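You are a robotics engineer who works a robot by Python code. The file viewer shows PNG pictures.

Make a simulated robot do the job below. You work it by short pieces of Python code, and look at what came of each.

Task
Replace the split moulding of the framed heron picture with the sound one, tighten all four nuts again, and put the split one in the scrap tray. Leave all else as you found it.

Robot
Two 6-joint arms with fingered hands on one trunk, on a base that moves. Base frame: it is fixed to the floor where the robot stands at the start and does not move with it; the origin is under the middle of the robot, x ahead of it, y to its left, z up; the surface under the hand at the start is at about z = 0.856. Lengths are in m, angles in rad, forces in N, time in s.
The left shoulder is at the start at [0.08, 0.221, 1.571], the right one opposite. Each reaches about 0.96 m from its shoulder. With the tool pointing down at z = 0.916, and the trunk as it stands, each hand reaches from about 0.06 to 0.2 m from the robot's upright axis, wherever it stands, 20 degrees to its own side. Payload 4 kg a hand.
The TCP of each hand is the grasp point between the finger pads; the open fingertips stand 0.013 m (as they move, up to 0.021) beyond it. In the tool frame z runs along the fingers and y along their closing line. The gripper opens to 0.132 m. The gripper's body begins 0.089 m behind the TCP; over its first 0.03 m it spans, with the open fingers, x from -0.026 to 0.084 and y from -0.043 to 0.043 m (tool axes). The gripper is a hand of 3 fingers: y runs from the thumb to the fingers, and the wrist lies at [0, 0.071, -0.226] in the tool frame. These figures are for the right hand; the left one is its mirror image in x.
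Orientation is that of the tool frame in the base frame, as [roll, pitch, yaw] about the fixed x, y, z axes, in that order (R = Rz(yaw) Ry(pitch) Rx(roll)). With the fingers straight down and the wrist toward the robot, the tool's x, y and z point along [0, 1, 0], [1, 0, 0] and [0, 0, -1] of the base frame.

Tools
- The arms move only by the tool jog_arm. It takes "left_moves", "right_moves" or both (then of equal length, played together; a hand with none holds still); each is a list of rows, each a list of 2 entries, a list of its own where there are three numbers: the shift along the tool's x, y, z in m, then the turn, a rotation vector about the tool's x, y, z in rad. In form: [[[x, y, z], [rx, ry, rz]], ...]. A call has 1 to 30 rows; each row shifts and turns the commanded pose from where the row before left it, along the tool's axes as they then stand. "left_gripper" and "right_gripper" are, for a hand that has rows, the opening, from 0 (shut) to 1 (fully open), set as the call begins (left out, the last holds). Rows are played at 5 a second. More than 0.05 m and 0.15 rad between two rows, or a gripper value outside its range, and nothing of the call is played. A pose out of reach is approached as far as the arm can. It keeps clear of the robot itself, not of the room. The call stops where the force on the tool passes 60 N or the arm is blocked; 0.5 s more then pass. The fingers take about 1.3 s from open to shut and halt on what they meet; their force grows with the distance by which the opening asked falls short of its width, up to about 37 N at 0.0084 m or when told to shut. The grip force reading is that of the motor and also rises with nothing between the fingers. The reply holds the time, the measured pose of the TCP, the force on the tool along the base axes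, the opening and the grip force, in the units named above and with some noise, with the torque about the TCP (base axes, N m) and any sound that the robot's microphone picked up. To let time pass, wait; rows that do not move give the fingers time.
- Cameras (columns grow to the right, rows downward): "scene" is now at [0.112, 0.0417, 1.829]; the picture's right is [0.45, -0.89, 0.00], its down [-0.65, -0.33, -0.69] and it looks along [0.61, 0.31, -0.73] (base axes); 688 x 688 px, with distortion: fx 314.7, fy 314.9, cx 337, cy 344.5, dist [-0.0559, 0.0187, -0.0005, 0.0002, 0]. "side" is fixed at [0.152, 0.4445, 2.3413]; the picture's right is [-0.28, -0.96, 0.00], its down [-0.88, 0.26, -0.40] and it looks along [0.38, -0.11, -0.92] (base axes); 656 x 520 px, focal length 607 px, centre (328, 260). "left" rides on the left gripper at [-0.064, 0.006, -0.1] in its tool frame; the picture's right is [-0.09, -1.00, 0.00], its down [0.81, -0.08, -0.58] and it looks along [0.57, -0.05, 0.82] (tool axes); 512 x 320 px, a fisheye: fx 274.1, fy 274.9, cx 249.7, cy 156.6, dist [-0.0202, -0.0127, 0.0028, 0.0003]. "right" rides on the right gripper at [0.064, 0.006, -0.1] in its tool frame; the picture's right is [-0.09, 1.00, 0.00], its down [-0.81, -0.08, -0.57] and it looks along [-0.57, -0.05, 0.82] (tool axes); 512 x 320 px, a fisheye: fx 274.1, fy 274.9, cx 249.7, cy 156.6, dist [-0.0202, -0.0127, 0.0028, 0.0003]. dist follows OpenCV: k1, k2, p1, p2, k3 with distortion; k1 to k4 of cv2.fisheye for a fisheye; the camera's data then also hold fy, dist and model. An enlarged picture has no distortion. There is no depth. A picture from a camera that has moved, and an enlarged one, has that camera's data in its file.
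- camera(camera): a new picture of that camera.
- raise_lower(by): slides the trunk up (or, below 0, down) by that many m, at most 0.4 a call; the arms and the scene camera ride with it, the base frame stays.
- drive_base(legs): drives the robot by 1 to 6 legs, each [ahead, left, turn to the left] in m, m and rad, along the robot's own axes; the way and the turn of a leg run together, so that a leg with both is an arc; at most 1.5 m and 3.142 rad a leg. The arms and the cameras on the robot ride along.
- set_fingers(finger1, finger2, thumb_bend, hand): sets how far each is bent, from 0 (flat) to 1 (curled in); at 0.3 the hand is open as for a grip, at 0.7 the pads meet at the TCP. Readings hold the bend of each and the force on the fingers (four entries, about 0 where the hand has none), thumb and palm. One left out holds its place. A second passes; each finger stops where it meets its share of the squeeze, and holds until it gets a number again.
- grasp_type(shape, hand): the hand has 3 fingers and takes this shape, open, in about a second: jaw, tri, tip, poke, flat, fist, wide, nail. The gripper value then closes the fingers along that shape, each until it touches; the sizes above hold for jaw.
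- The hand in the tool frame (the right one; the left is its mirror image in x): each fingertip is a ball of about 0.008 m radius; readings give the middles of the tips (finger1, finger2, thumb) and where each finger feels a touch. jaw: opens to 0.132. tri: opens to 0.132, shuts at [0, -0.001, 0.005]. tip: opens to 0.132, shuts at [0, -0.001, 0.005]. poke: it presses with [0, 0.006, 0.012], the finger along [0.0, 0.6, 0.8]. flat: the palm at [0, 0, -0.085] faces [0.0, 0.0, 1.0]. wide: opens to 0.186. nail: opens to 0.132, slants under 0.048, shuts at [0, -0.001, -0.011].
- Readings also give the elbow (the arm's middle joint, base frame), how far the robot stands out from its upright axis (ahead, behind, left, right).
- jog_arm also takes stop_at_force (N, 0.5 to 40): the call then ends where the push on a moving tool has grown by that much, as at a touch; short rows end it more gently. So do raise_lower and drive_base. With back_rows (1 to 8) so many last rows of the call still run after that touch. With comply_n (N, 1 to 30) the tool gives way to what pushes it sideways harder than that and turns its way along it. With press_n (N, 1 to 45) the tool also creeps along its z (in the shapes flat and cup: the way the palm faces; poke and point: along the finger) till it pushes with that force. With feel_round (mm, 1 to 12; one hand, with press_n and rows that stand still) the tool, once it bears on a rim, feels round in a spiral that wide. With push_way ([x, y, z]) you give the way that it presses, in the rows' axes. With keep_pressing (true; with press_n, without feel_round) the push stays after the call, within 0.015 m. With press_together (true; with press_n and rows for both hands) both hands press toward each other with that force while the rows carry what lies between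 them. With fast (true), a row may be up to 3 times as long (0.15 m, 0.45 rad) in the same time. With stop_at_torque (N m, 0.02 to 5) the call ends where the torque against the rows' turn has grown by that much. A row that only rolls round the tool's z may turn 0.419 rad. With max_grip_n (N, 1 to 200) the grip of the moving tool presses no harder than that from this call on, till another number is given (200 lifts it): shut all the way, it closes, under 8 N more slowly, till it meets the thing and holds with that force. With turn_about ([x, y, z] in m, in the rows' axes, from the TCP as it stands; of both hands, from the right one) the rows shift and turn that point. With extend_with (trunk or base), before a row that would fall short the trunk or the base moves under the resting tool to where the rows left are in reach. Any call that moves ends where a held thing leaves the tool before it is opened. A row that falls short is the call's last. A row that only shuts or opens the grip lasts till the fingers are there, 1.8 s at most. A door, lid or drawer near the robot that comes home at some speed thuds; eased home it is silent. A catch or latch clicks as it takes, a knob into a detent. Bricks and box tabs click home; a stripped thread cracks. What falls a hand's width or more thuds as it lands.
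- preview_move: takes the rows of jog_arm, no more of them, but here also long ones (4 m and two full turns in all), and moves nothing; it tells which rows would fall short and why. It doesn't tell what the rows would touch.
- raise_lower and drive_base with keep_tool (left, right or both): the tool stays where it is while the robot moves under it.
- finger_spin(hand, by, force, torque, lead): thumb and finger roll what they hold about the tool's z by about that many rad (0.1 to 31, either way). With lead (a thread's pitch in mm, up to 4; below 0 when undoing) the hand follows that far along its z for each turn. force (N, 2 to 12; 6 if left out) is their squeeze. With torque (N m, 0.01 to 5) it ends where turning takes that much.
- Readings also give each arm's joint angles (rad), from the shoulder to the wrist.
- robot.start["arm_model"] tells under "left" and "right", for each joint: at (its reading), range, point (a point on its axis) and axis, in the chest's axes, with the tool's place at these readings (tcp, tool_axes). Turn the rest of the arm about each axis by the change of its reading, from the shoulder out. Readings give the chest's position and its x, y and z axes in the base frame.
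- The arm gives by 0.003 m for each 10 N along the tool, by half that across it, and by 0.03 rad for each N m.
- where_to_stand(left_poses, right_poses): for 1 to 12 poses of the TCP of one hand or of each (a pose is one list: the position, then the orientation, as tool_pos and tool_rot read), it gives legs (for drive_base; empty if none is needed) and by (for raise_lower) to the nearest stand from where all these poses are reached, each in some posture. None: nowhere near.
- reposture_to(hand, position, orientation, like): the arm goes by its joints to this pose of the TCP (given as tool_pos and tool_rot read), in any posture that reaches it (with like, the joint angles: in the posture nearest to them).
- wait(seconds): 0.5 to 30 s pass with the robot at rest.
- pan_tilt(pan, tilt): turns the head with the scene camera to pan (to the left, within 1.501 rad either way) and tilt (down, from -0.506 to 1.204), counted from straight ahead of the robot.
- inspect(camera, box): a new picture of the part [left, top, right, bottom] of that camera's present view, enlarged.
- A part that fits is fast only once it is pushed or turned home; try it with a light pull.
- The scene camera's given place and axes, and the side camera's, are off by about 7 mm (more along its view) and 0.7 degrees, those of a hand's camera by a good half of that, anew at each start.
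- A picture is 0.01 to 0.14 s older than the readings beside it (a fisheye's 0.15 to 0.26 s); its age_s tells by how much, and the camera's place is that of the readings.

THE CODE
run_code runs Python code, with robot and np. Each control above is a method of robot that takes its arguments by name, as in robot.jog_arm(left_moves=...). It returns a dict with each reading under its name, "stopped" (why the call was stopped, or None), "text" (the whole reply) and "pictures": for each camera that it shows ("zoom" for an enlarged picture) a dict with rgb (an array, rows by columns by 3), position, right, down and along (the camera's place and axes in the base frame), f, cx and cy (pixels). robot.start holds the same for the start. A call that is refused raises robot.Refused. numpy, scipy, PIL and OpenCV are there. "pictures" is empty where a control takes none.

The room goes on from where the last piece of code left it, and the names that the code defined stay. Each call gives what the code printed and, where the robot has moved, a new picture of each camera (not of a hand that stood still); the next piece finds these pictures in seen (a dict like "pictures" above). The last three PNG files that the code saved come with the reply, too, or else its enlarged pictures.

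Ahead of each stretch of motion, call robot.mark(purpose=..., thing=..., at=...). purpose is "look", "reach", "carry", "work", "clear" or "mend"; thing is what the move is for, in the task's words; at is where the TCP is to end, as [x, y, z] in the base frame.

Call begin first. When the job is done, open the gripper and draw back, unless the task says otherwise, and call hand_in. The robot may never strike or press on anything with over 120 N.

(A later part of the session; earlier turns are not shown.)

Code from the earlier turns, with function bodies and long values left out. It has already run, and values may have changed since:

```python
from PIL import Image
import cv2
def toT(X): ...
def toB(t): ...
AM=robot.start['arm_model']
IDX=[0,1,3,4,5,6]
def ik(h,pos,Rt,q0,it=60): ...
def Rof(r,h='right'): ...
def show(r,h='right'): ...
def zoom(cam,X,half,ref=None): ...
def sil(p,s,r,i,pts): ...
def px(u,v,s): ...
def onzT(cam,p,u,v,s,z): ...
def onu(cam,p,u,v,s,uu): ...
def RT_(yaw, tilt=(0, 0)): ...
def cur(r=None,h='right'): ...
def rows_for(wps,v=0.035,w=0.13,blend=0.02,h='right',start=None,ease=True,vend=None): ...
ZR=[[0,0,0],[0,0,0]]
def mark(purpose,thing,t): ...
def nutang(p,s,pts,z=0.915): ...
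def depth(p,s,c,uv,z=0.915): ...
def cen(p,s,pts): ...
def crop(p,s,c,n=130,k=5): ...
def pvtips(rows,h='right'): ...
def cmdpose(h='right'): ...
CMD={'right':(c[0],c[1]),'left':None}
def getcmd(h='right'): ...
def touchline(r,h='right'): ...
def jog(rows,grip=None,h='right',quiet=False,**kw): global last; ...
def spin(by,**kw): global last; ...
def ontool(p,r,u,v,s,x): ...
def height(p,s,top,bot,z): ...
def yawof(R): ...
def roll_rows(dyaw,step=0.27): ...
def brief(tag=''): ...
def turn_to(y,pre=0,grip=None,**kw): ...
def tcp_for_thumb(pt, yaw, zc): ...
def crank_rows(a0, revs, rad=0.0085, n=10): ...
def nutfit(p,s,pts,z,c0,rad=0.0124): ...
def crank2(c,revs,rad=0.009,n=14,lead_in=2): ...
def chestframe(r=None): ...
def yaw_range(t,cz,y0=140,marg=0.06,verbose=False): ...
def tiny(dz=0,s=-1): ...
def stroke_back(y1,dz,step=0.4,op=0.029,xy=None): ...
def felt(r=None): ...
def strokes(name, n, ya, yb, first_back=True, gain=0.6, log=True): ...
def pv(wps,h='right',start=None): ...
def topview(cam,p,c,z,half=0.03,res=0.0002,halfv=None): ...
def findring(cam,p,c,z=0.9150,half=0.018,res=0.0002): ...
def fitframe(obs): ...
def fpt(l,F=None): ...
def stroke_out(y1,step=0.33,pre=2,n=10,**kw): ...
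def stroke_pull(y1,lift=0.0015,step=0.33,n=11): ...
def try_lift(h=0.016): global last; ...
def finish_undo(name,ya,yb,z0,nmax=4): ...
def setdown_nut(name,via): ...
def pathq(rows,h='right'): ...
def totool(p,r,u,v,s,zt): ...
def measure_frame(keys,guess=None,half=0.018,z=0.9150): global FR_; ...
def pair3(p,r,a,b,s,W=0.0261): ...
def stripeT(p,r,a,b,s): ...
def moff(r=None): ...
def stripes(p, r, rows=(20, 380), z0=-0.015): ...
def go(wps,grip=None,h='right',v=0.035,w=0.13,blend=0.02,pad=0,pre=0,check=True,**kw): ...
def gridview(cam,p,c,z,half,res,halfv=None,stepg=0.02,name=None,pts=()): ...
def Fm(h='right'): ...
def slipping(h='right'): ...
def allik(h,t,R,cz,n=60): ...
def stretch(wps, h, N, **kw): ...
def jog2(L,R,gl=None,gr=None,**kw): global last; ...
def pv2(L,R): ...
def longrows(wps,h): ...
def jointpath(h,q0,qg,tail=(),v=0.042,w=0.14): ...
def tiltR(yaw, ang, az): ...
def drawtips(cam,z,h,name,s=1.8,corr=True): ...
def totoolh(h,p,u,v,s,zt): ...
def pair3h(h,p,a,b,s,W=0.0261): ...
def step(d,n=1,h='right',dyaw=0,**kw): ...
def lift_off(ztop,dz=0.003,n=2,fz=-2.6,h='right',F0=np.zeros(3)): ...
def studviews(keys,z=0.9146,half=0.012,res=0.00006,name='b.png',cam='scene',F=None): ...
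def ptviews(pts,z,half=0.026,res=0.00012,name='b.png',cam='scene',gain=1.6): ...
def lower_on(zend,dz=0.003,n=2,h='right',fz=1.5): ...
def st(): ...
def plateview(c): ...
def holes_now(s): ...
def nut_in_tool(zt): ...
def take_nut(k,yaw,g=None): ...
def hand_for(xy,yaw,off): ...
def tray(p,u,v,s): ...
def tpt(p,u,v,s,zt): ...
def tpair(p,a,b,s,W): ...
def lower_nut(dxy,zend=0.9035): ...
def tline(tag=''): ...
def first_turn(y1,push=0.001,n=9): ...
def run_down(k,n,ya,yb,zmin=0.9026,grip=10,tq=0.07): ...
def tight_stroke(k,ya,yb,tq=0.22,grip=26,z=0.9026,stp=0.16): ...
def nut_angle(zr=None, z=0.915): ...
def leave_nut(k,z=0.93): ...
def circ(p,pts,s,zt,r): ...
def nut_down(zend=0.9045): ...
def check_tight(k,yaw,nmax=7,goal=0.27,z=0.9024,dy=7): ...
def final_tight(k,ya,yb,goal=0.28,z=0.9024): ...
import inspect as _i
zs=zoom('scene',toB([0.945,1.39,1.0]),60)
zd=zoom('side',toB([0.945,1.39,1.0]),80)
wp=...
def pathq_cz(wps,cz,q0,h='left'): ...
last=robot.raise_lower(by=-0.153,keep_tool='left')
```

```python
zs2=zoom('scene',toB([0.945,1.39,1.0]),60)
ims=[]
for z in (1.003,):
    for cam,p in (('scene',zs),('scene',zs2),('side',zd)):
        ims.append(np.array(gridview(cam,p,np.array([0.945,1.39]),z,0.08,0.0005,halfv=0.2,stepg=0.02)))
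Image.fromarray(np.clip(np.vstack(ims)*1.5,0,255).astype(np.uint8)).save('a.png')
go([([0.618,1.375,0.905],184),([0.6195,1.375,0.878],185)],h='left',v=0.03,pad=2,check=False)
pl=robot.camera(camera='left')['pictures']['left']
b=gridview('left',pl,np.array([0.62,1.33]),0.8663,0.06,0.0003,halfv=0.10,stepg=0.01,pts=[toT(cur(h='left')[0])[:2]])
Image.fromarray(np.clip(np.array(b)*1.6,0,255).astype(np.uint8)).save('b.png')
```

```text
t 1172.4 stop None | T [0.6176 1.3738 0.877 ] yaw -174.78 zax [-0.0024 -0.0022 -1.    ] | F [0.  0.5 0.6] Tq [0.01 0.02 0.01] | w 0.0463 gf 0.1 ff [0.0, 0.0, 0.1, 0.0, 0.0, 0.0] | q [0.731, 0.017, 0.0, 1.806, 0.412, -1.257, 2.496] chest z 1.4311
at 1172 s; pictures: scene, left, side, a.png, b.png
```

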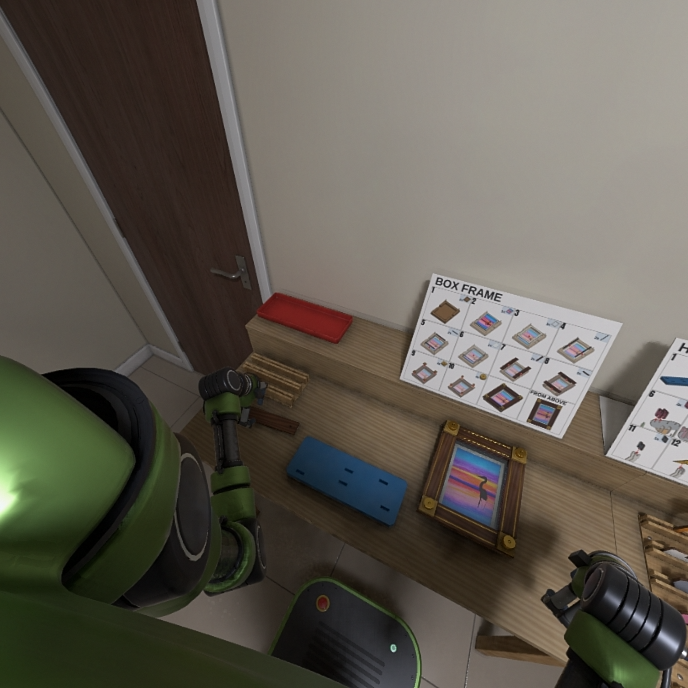

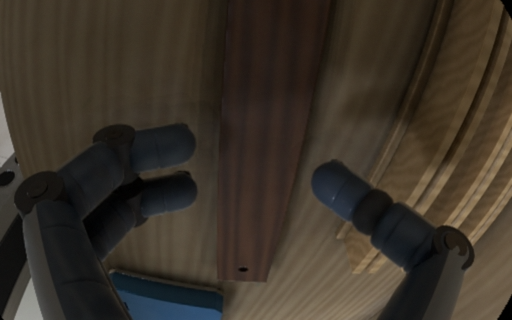

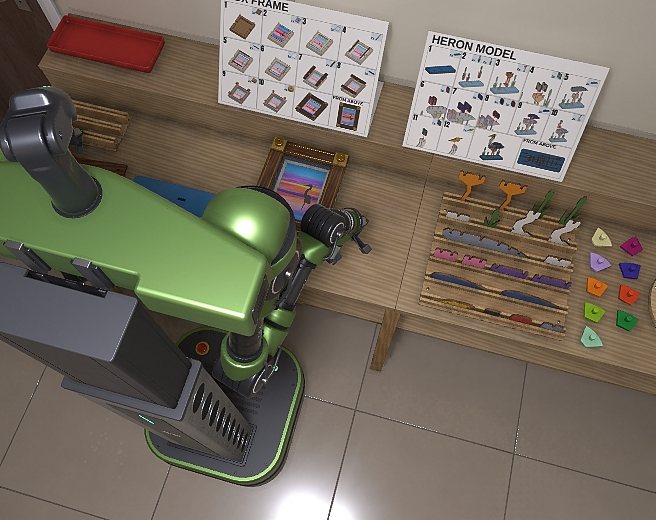

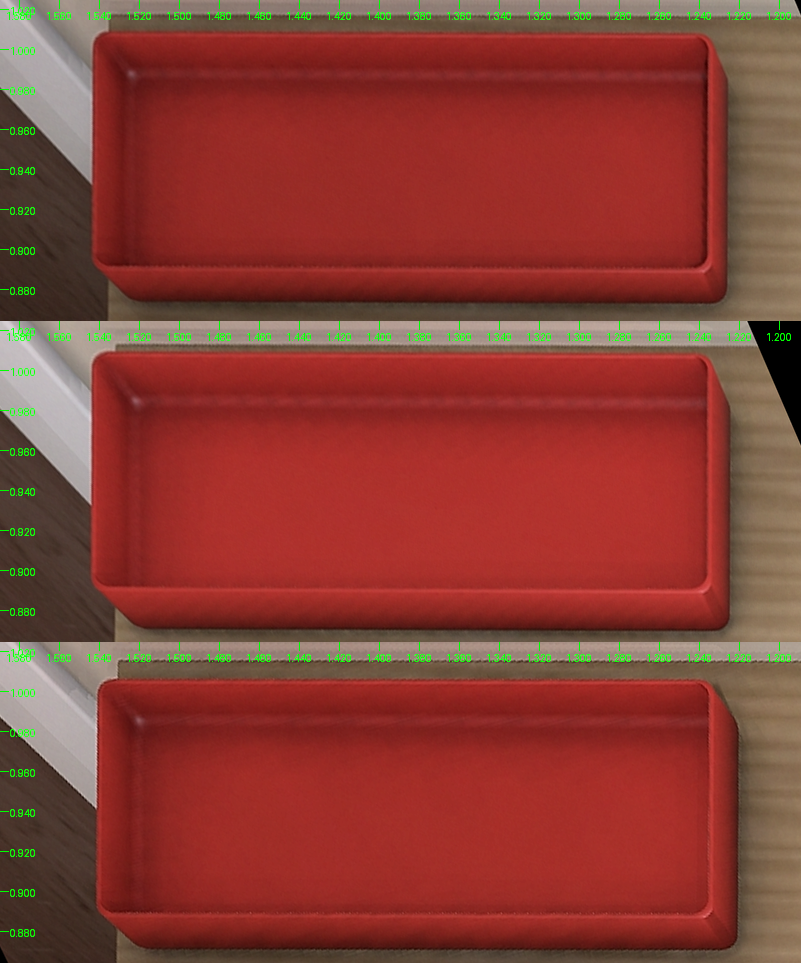

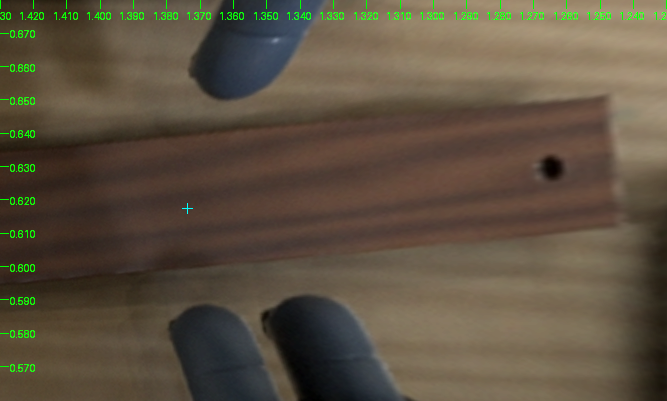

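```python
step([0.001,0.002,-0.023],4,h='left')
print(toT(getcmd('left')[0]))
for i in range(4):
    step([0,0,-0.003 if i<2 else -0.002],1,h='left')
    if Fm('left')[2]>2.0: break
print(last['left_fingertips'])
```

```text
T [0.6218 1.3766 0.8557] Fm [0.6 0.2 0.2] Tq [ 0.01  0.03 -0.01] w 0.0463 ff [0.1, 0.0, 0.1] touch yz [] 
[0.6205 1.377  0.855 ]
T [0.6208 1.3775 0.8528] Fm [-0.2  0.5 -0.7] Tq [-0.01  0.02  0.  ] w 0.0463 ff [0.0, 0.0, 0.0] touch yz [] 
T [0.6206 1.3784 0.8493] Fm [ 0.1 -0.3 -0.7] Tq [-0.01 -0.04 -0.03] w 0.0463 ff [0.1, 0.1, 0.0] touch yz [] 
T [0.6216 1.378  0.8489] Fm [0.5 0.  2. ] Tq [ 0.03 -0.09  0.03] w 0.0464 ff [0.1, 0.0, 3.6] touch yz [None, None, [-0.0314, -0.0017]] 
T [0.6213 1.3781 0.8489] Fm [ 0.1 -1.   5.3] Tq [ 0.02 -0.21 -0.03] w 0.0464 ff [0.0, 0.0, 5.9] touch yz [None, None, [-0.0324, -0.0015]] 
[[-0.0124, 0.0308, -0.0105], [0.0117, 0.0312, -0.0103], [0.0002, -0.0321, -0.012]]
at 1177 s; pictures: scene, left, side
```

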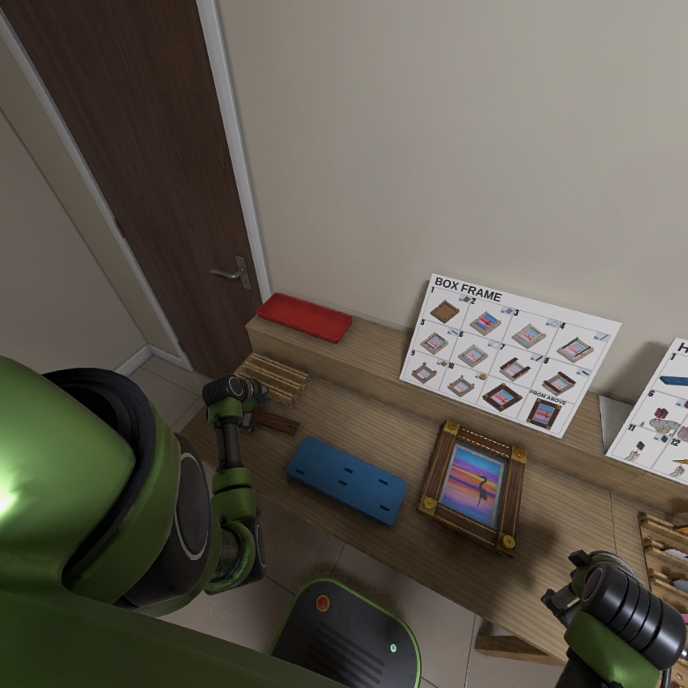

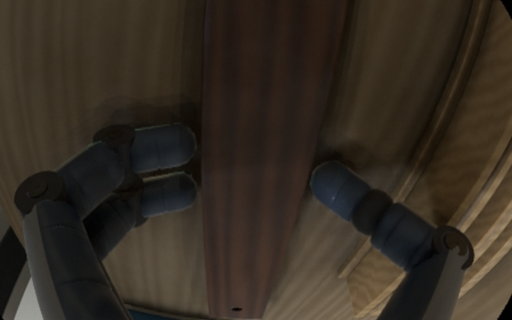

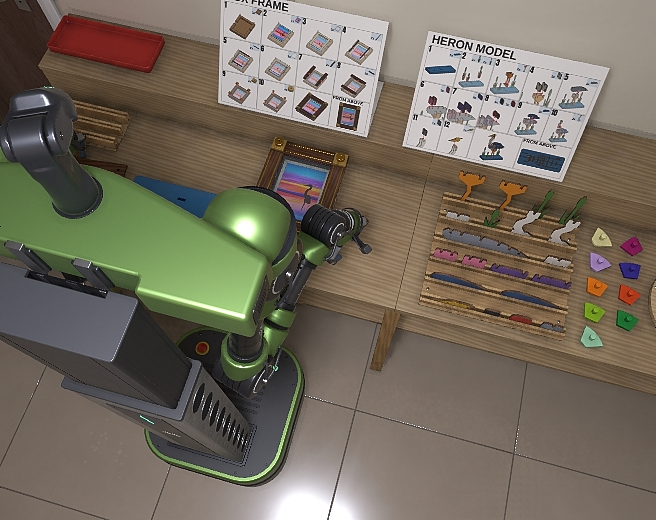

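```python
def ls(tag):
    r=last; print(tag,'t',r.get('clock'),'T',toT(r['left_tool_pos']),'F',Fm('left').round(1),'w',r['left_width'],'ff',[r['left_finger forces'][i] for i in (0,1,4)],'touch',[None if x is None else x[1:] for x in (r.get('left_touch') or [])],r['stopped'] or '')
jog([ZR]*4,0.0,h='left',quiet=True,max_grip_n=12); ls('grip')
assert 0.032<last['left_width']<0.041
mark('carry','split moulding',[0.947,1.389,0.985])
t=toT(getcmd('left')[0])
go([([t[0],t[1],0.872],185)],h='left',v=0.008,check=False,quiet=True,pad=1); ls('lift')
assert 0.032<last['left_width']<0.041
go([([0.64,1.38,0.95],184),([0.74,1.385,1.035],181),([0.88,1.389,1.04],180),([0.947,1.389,1.03],180,0.025),([0.947,1.389,1.012],180,0.012)],h='left',v=0.035,blend=0.04,check=False,quiet=True,pad=2); ls('over')
```

```text
grip t 1178.2 T [0.6207 1.3785 0.8465] F [ 1.6 -0.3  5.2] w 0.0373 ff [4.9, 4.7, 14.0] touch [[0.0189, -0.0115], [0.0195, -0.0103], [-0.0222, -0.0112]] 
lift t 1179.6 T [0.6188 1.3757 0.8731] F [-0.5  0.8 -0.7] w 0.0365 ff [5.4, 5.2, 10.4] touch [[0.019, -0.0108], [0.0199, -0.0108], [-0.0214, -0.0136]] 
over t 1183.9 T [0.9481 1.3894 1.0116] F [ 0.   0.1 -0.7] w 0.0363 ff [4.9, 5.2, 9.9] touch [[0.0188, -0.0103], [0.0185, -0.0103], [-0.0214, -0.013]]
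at 1184 s; pictures: scene, left, side
```

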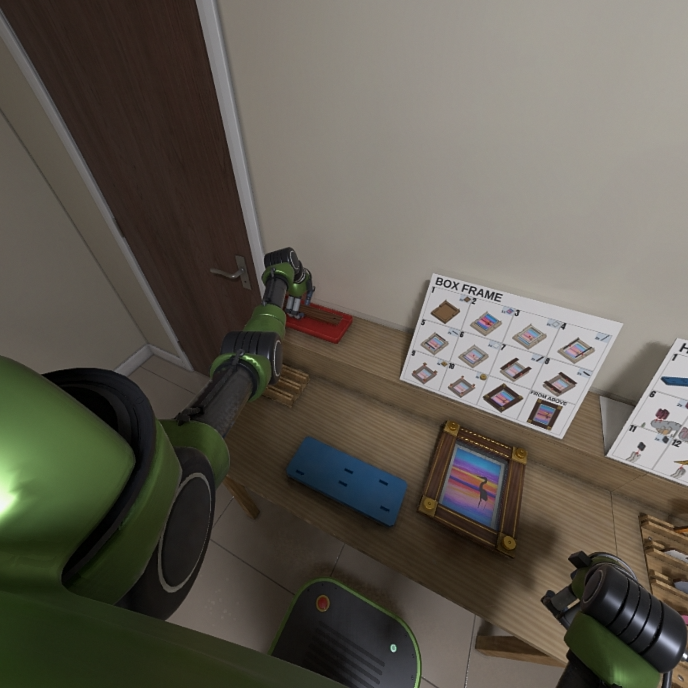

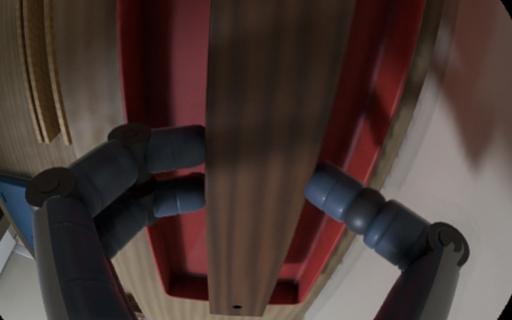

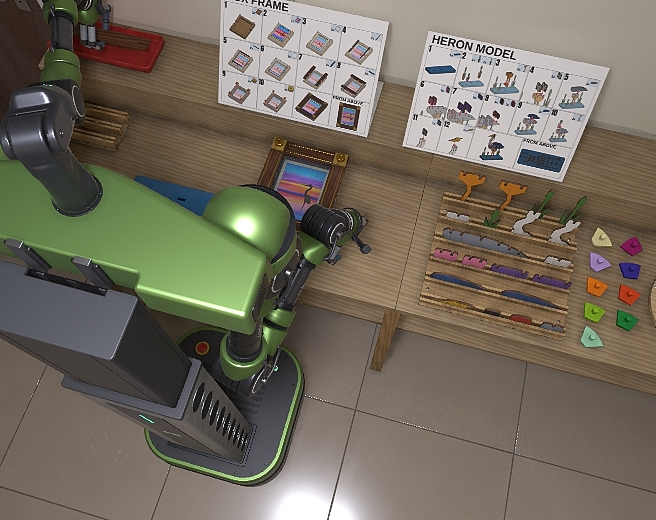

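```python
pl=seen['left']
a=gridview('left',pl,np.array([0.947,1.30]),1.005,0.08,0.0004,halfv=0.11,stepg=0.02)
b=gridview('left',pl,np.array([0.947,1.30]),1.031,0.08,0.0004,halfv=0.11,stepg=0.02)
Image.fromarray(np.clip(np.hstack([np.array(a),np.array(b)])*1.6,0,255).astype(np.uint8)).save('a.png')
```

```text
at 1184 s; pictures: a.png
```

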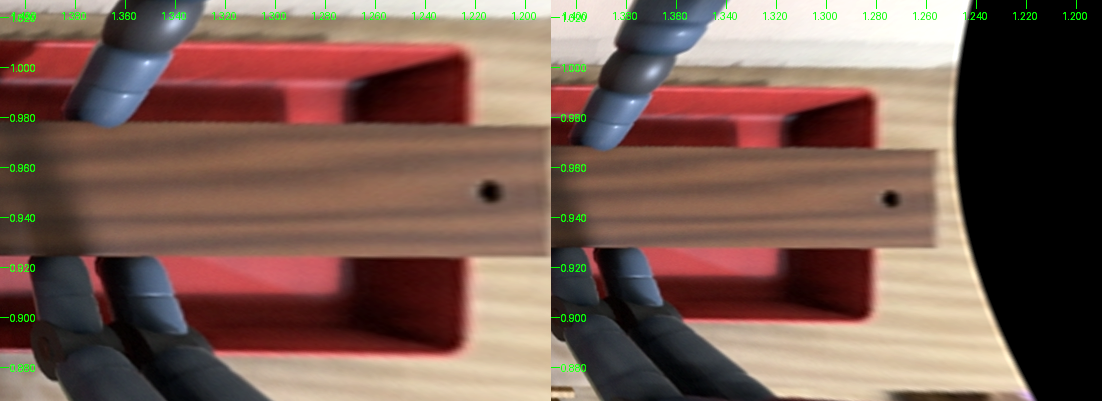

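```python
F0=Fm('left').copy()
step([0,-0.001,-0.014],3,h='left')
for i in range(7):
    F=Fm('left')-F0
    if F[2]>1.2 or np.abs(F[:2]).max()>2: break
    step([0,0,-0.004 if i<1 else -0.003],1,h='left')
```

```text
T [0.9469 1.3888 0.9978] Fm [-0.3  0.1 -1.1] Tq [ 0.02 -0.01  0.  ] w 0.0363 ff [4.9, 5.2, 10.0] touch yz [[0.0187, -0.0107], [0.0189, -0.0106], [-0.0204, -0.012]] 
T [0.9462 1.3889 0.994 ] Fm [ 0.1 -0.2 -0.8] Tq [0.   0.   0.02] w 0.0363 ff [4.8, 5.2, 10.0] touch yz [[0.019, -0.011], [0.0193, -0.011], [-0.0212, -0.0129]] 
T [0.947  1.3886 0.9902] Fm [ 0.  0. -1.] Tq [0.   0.01 0.02] w 0.0363 ff [4.8, 5.2, 10.1] touch yz [[0.0193, -0.0117], [0.019, -0.011], [-0.0213, -0.0128]] 
T [0.9471 1.3878 0.9886] Fm [ 0.1  0.1 -1.1] Tq [-0.03 -0.02 -0.01] w 0.0363 ff [4.9, 5.3, 10.0] touch yz [[0.019, -0.0107], [0.0179, -0.0107], [-0.0209, -0.0126]] 
T [0.9475 1.3896 0.9848] Fm [ 0.5  0.3 -0.5] Tq [ 0.02  0.05 -0.03] w 0.0363 ff [5.7, 5.2, 10.0] touch yz [[0.0188, -0.0114], [0.019, -0.0108], [-0.0207, -0.0129]] 
T [0.9472 1.3897 0.9824] Fm [0.2 0.  1. ] Tq [-0.01  0.01  0.  ] w 0.0363 ff [5.7, 5.4, 11.7] touch yz [[0.0183, -0.0113], [0.0185, -0.0118], [-0.0219, -0.0113]]
at 1189 s; pictures: scene, left, side
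```

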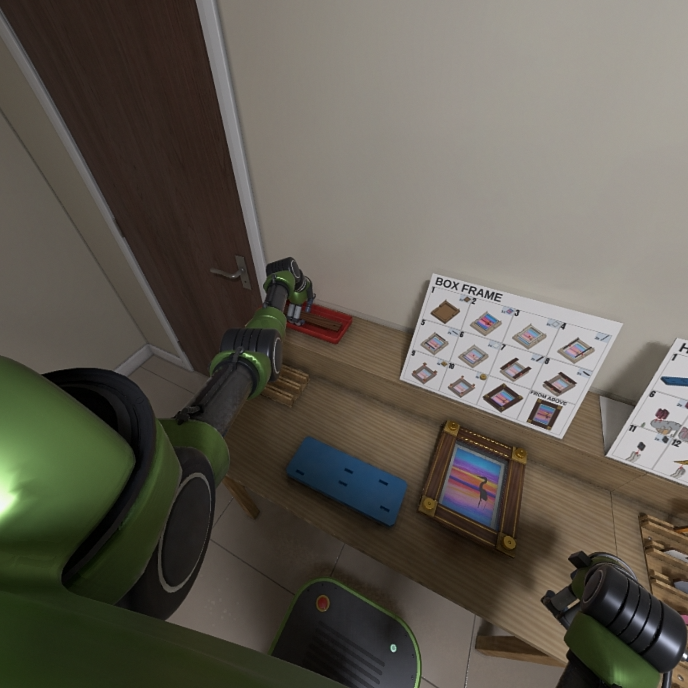

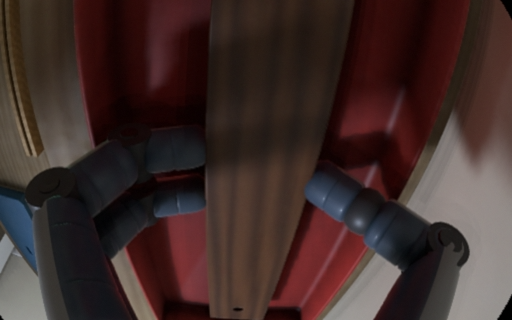

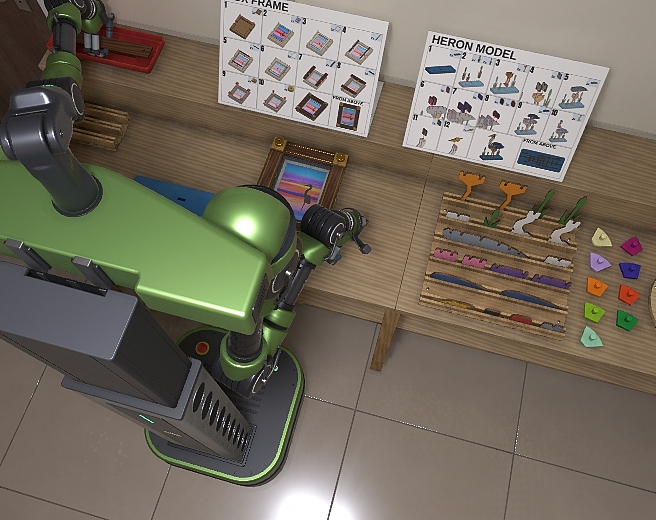

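```python
mark('clear','split moulding',[0.70,1.36,1.10])
jog([ZR]*4,0.047,h='left',quiet=True); ls('open'); print(last['left_fingertips'])
step([0,0,0.005],2,h='left')
```

```text
open t 1190.6 T [0.9478 1.3886 0.9829] F [ 0.9 -0.1  1.9] w 0.0462 ff [1.7, 0.9, 3.0] touch [[0.0602, -0.023], [0.0609, -0.022], [-0.0333, -0.0015]] 
[[-0.0119, 0.0301, -0.011], [0.0123, 0.0305, -0.0103], [-0.0006, -0.033, -0.0117]]
T [0.9475 1.3894 0.9855] Fm [-0.2  0.1  0.4] Tq [-0.01  0.    0.04] w 0.0464 ff [0.0, 0.0, 0.0] touch yz []
at 1192 s; pictures: scene, left, side
```

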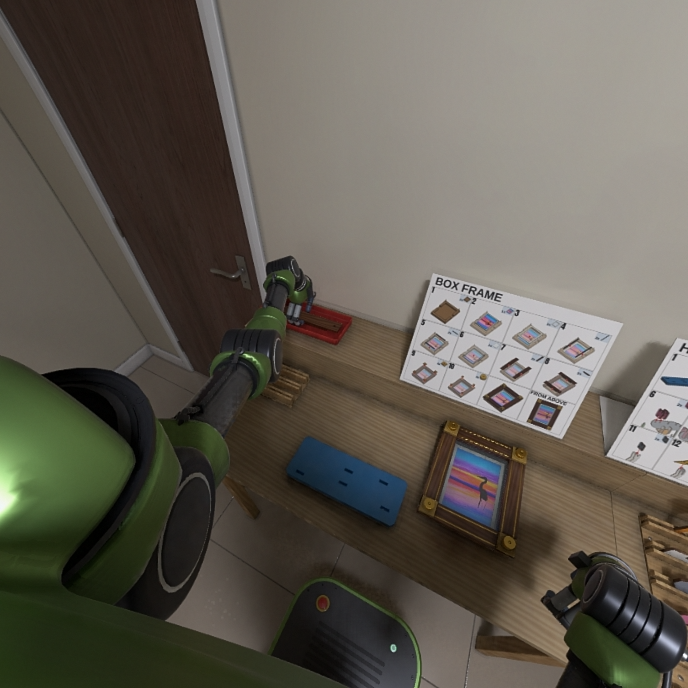

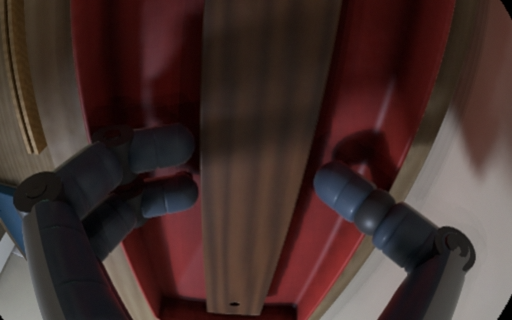

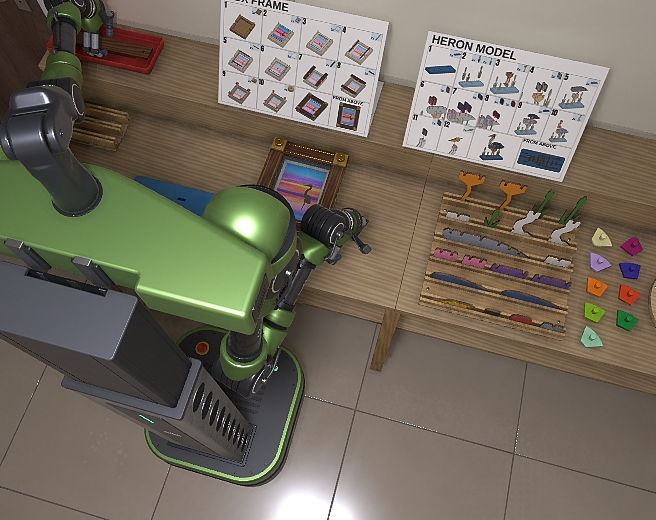

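```python
t=toT(getcmd('left')[0])
go([([t[0]-0.001,t[1],1.008],180,0.008),([t[0]-0.01,t[1],1.04],180,0.02)],h='left',v=0.02,check=False,quiet=True); ls('up')
go([([0.86,1.38,1.07],180),([0.60,1.33,1.03],175)],grip=0.09,h='left',v=0.04,blend=0.04,check=False,quiet=True); ls('back')
last=robot.raise_lower(by=0.13); CMD['left']=None; CMD['right']=None
show(last,'left'); show(last,'right')
z1=zoom('scene',toB([0.945,1.39,1.0]),60); z2=zoom('scene',toB([0.69,0.75,0.9]),85)
Image.fromarray(np.clip(z1['rgb']*1.4,0,255).astype(np.uint8)).save('a.png'); Image.fromarray(np.clip(z2['rgb']*1.6,0,255).astype(np.uint8)).save('b.png')
```

```text
up t 1193.4 T [0.9364 1.3912 1.0404] F [ 0.8  0.8 -0.3] w 0.0462 ff [0.0, 0.1, 0.0] touch [] 
back t 1196.7 T [0.6007 1.3336 1.0301] F [-0.6  1.2  0. ] w 0.0886 ff [0.1, 0.0, 0.0] touch [] 
t 1198.9 stop None | T [0.5994 1.3337 1.1593] yaw 175.08 zax [-0.002  -0.0048 -1.    ] | F [ 1.1  0.3 -0.8] Tq [-0.02  0.03  0.  ] | w 0.0886 gf 0.0 ff [0.0, 0.0, 0.2, 0.0, 0.0, 0.1] | q [0.705, 0.086, 0.0, 2.203, 0.482, -1.735, 2.574] chest z 1.5597
t 1198.9 stop None | T [0.5202 0.5771 1.0875] yaw 149.92 zax [ 0.0005 -0.0003 -1.    ] | F [-0.6 -0.8  0.1] Tq [-0.   -0.01 -0.02] | w 0.0454 gf 0.0 ff [0.0, 0.0, 0.1, 0.0, 0.0, 0.0] | q [0.276, -0.414, 0.0, 2.423, -0.161, -1.326, -2.916] chest z 1.5597
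at 1199 s; pictures: scene, right, left, side, a.png, b.png
```

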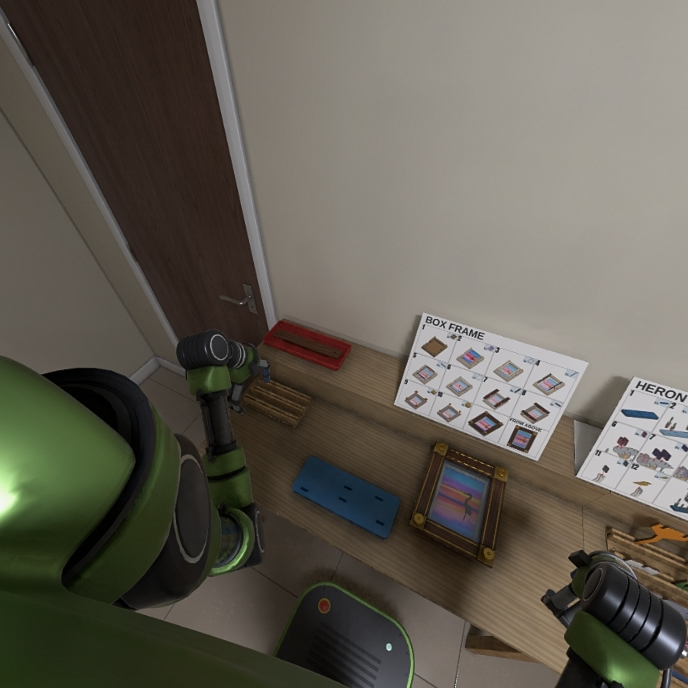

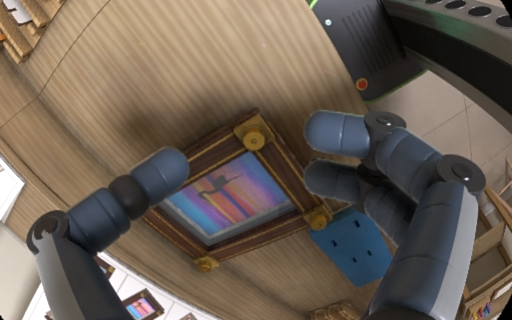

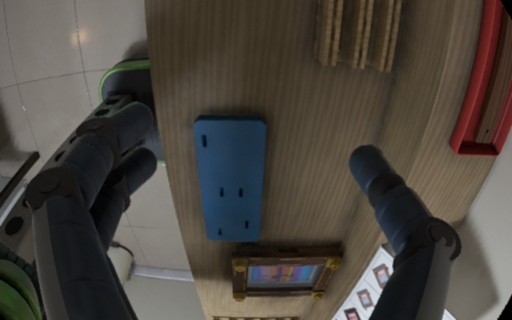

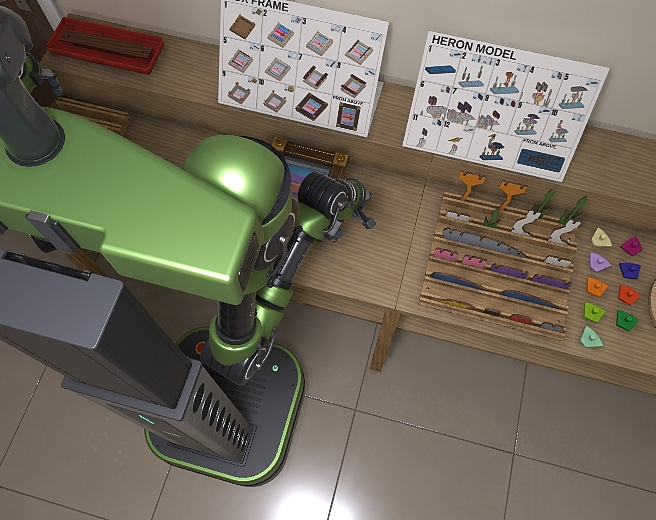

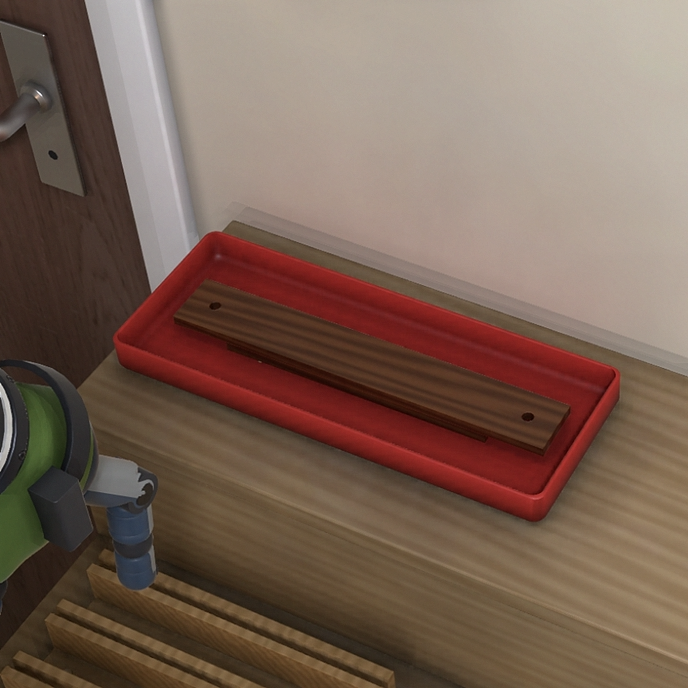

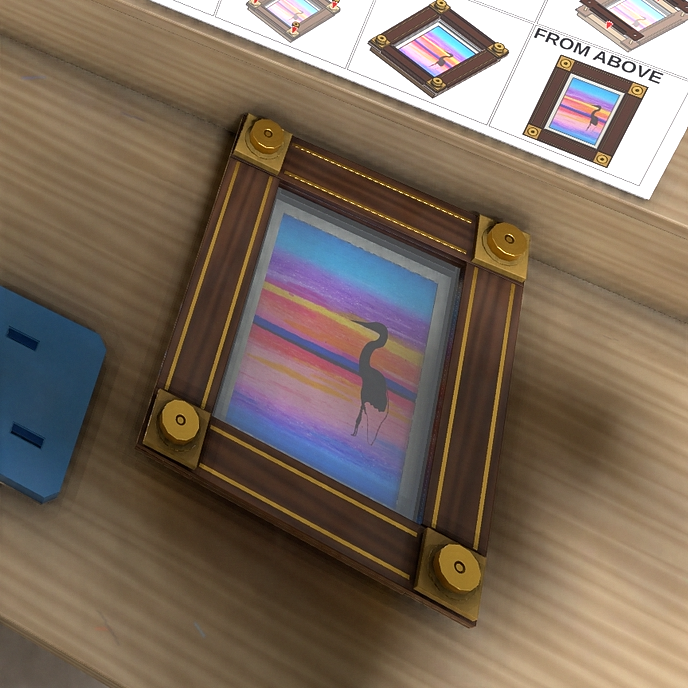

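```python
s0=robot.start['pictures']['side']['rgb']; s1=robot.camera(camera='side')['pictures']['side']['rgb']
d=np.abs(cv2.GaussianBlur(s0,(3,3),0).astype(int)-cv2.GaussianBlur(s1,(3,3),0).astype(int)).max(2)
dd=np.clip(d*4,0,255).astype(np.uint8)
Image.fromarray(np.hstack([s0,s1])).save('a.png'); Image.fromarray(dd).save('b.png')
measure_frame(['FL','FR','NL','NR'])
studviews(['FL','FR','NL','NR'],half=0.03,res=0.00015,name='c.png')
```

```text
FL [0.8096 0.8376] 0.82
   FR [0.8052 0.658 ] 0.81
   NL [0.5798 0.8433] 0.93
   NR [0.5755 0.6636] 0.93
frame [0.6925 0.7506] -1.40 deg res 0.0002
FL [0.8097 0.8378]
FR [0.8053 0.6579]
NL [0.5798 0.8434]
NR [0.5754 0.6635]
at 1199 s; pictures: a.png, b.png, c.png
```

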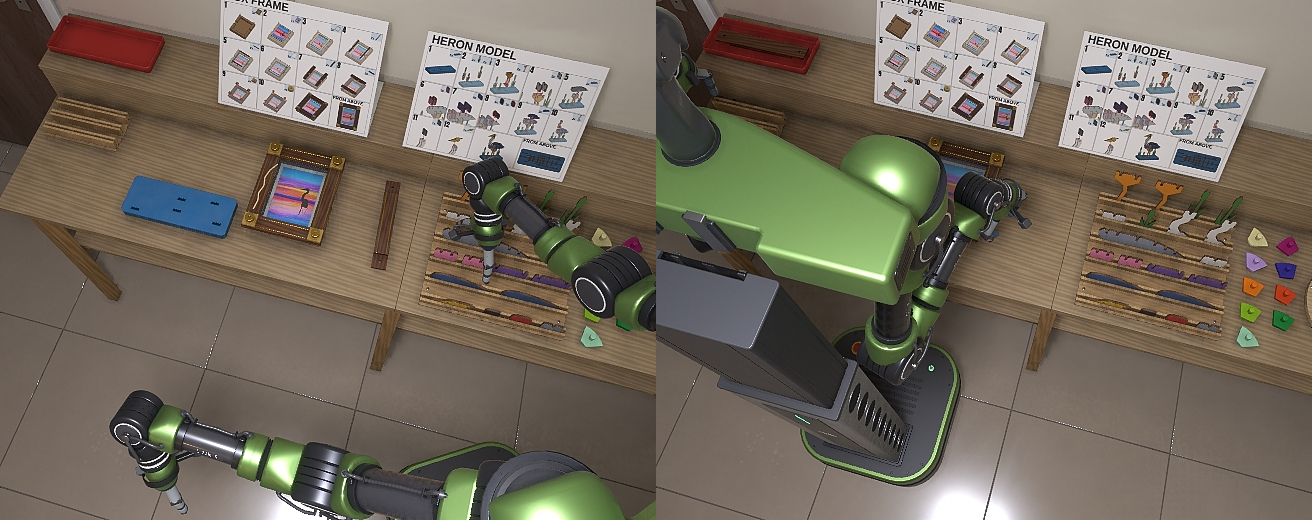

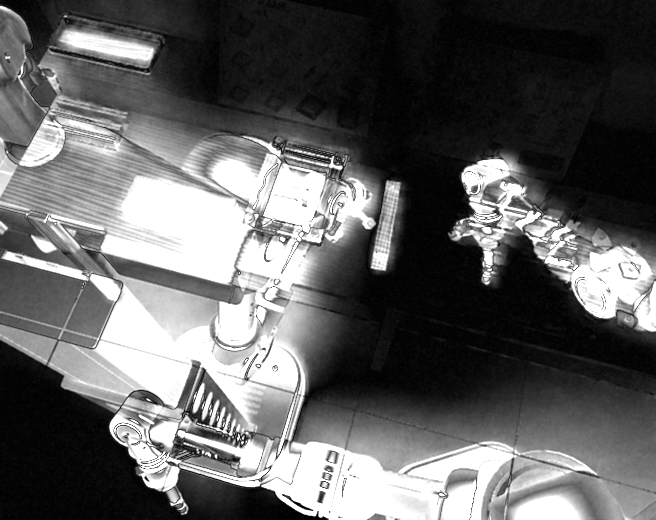

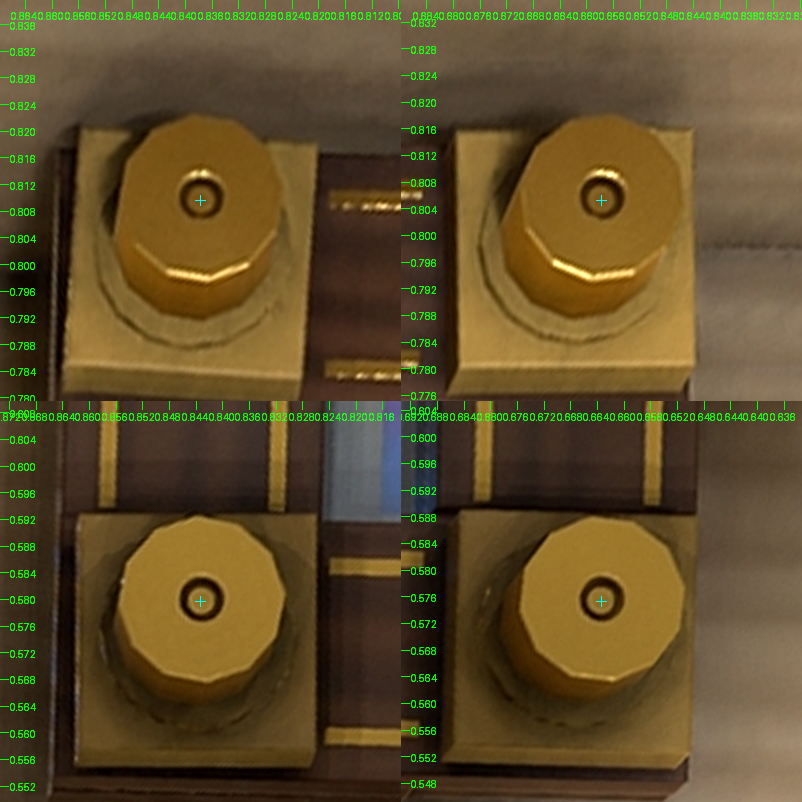

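Request:
hand_in()

```text
Handed in.
```

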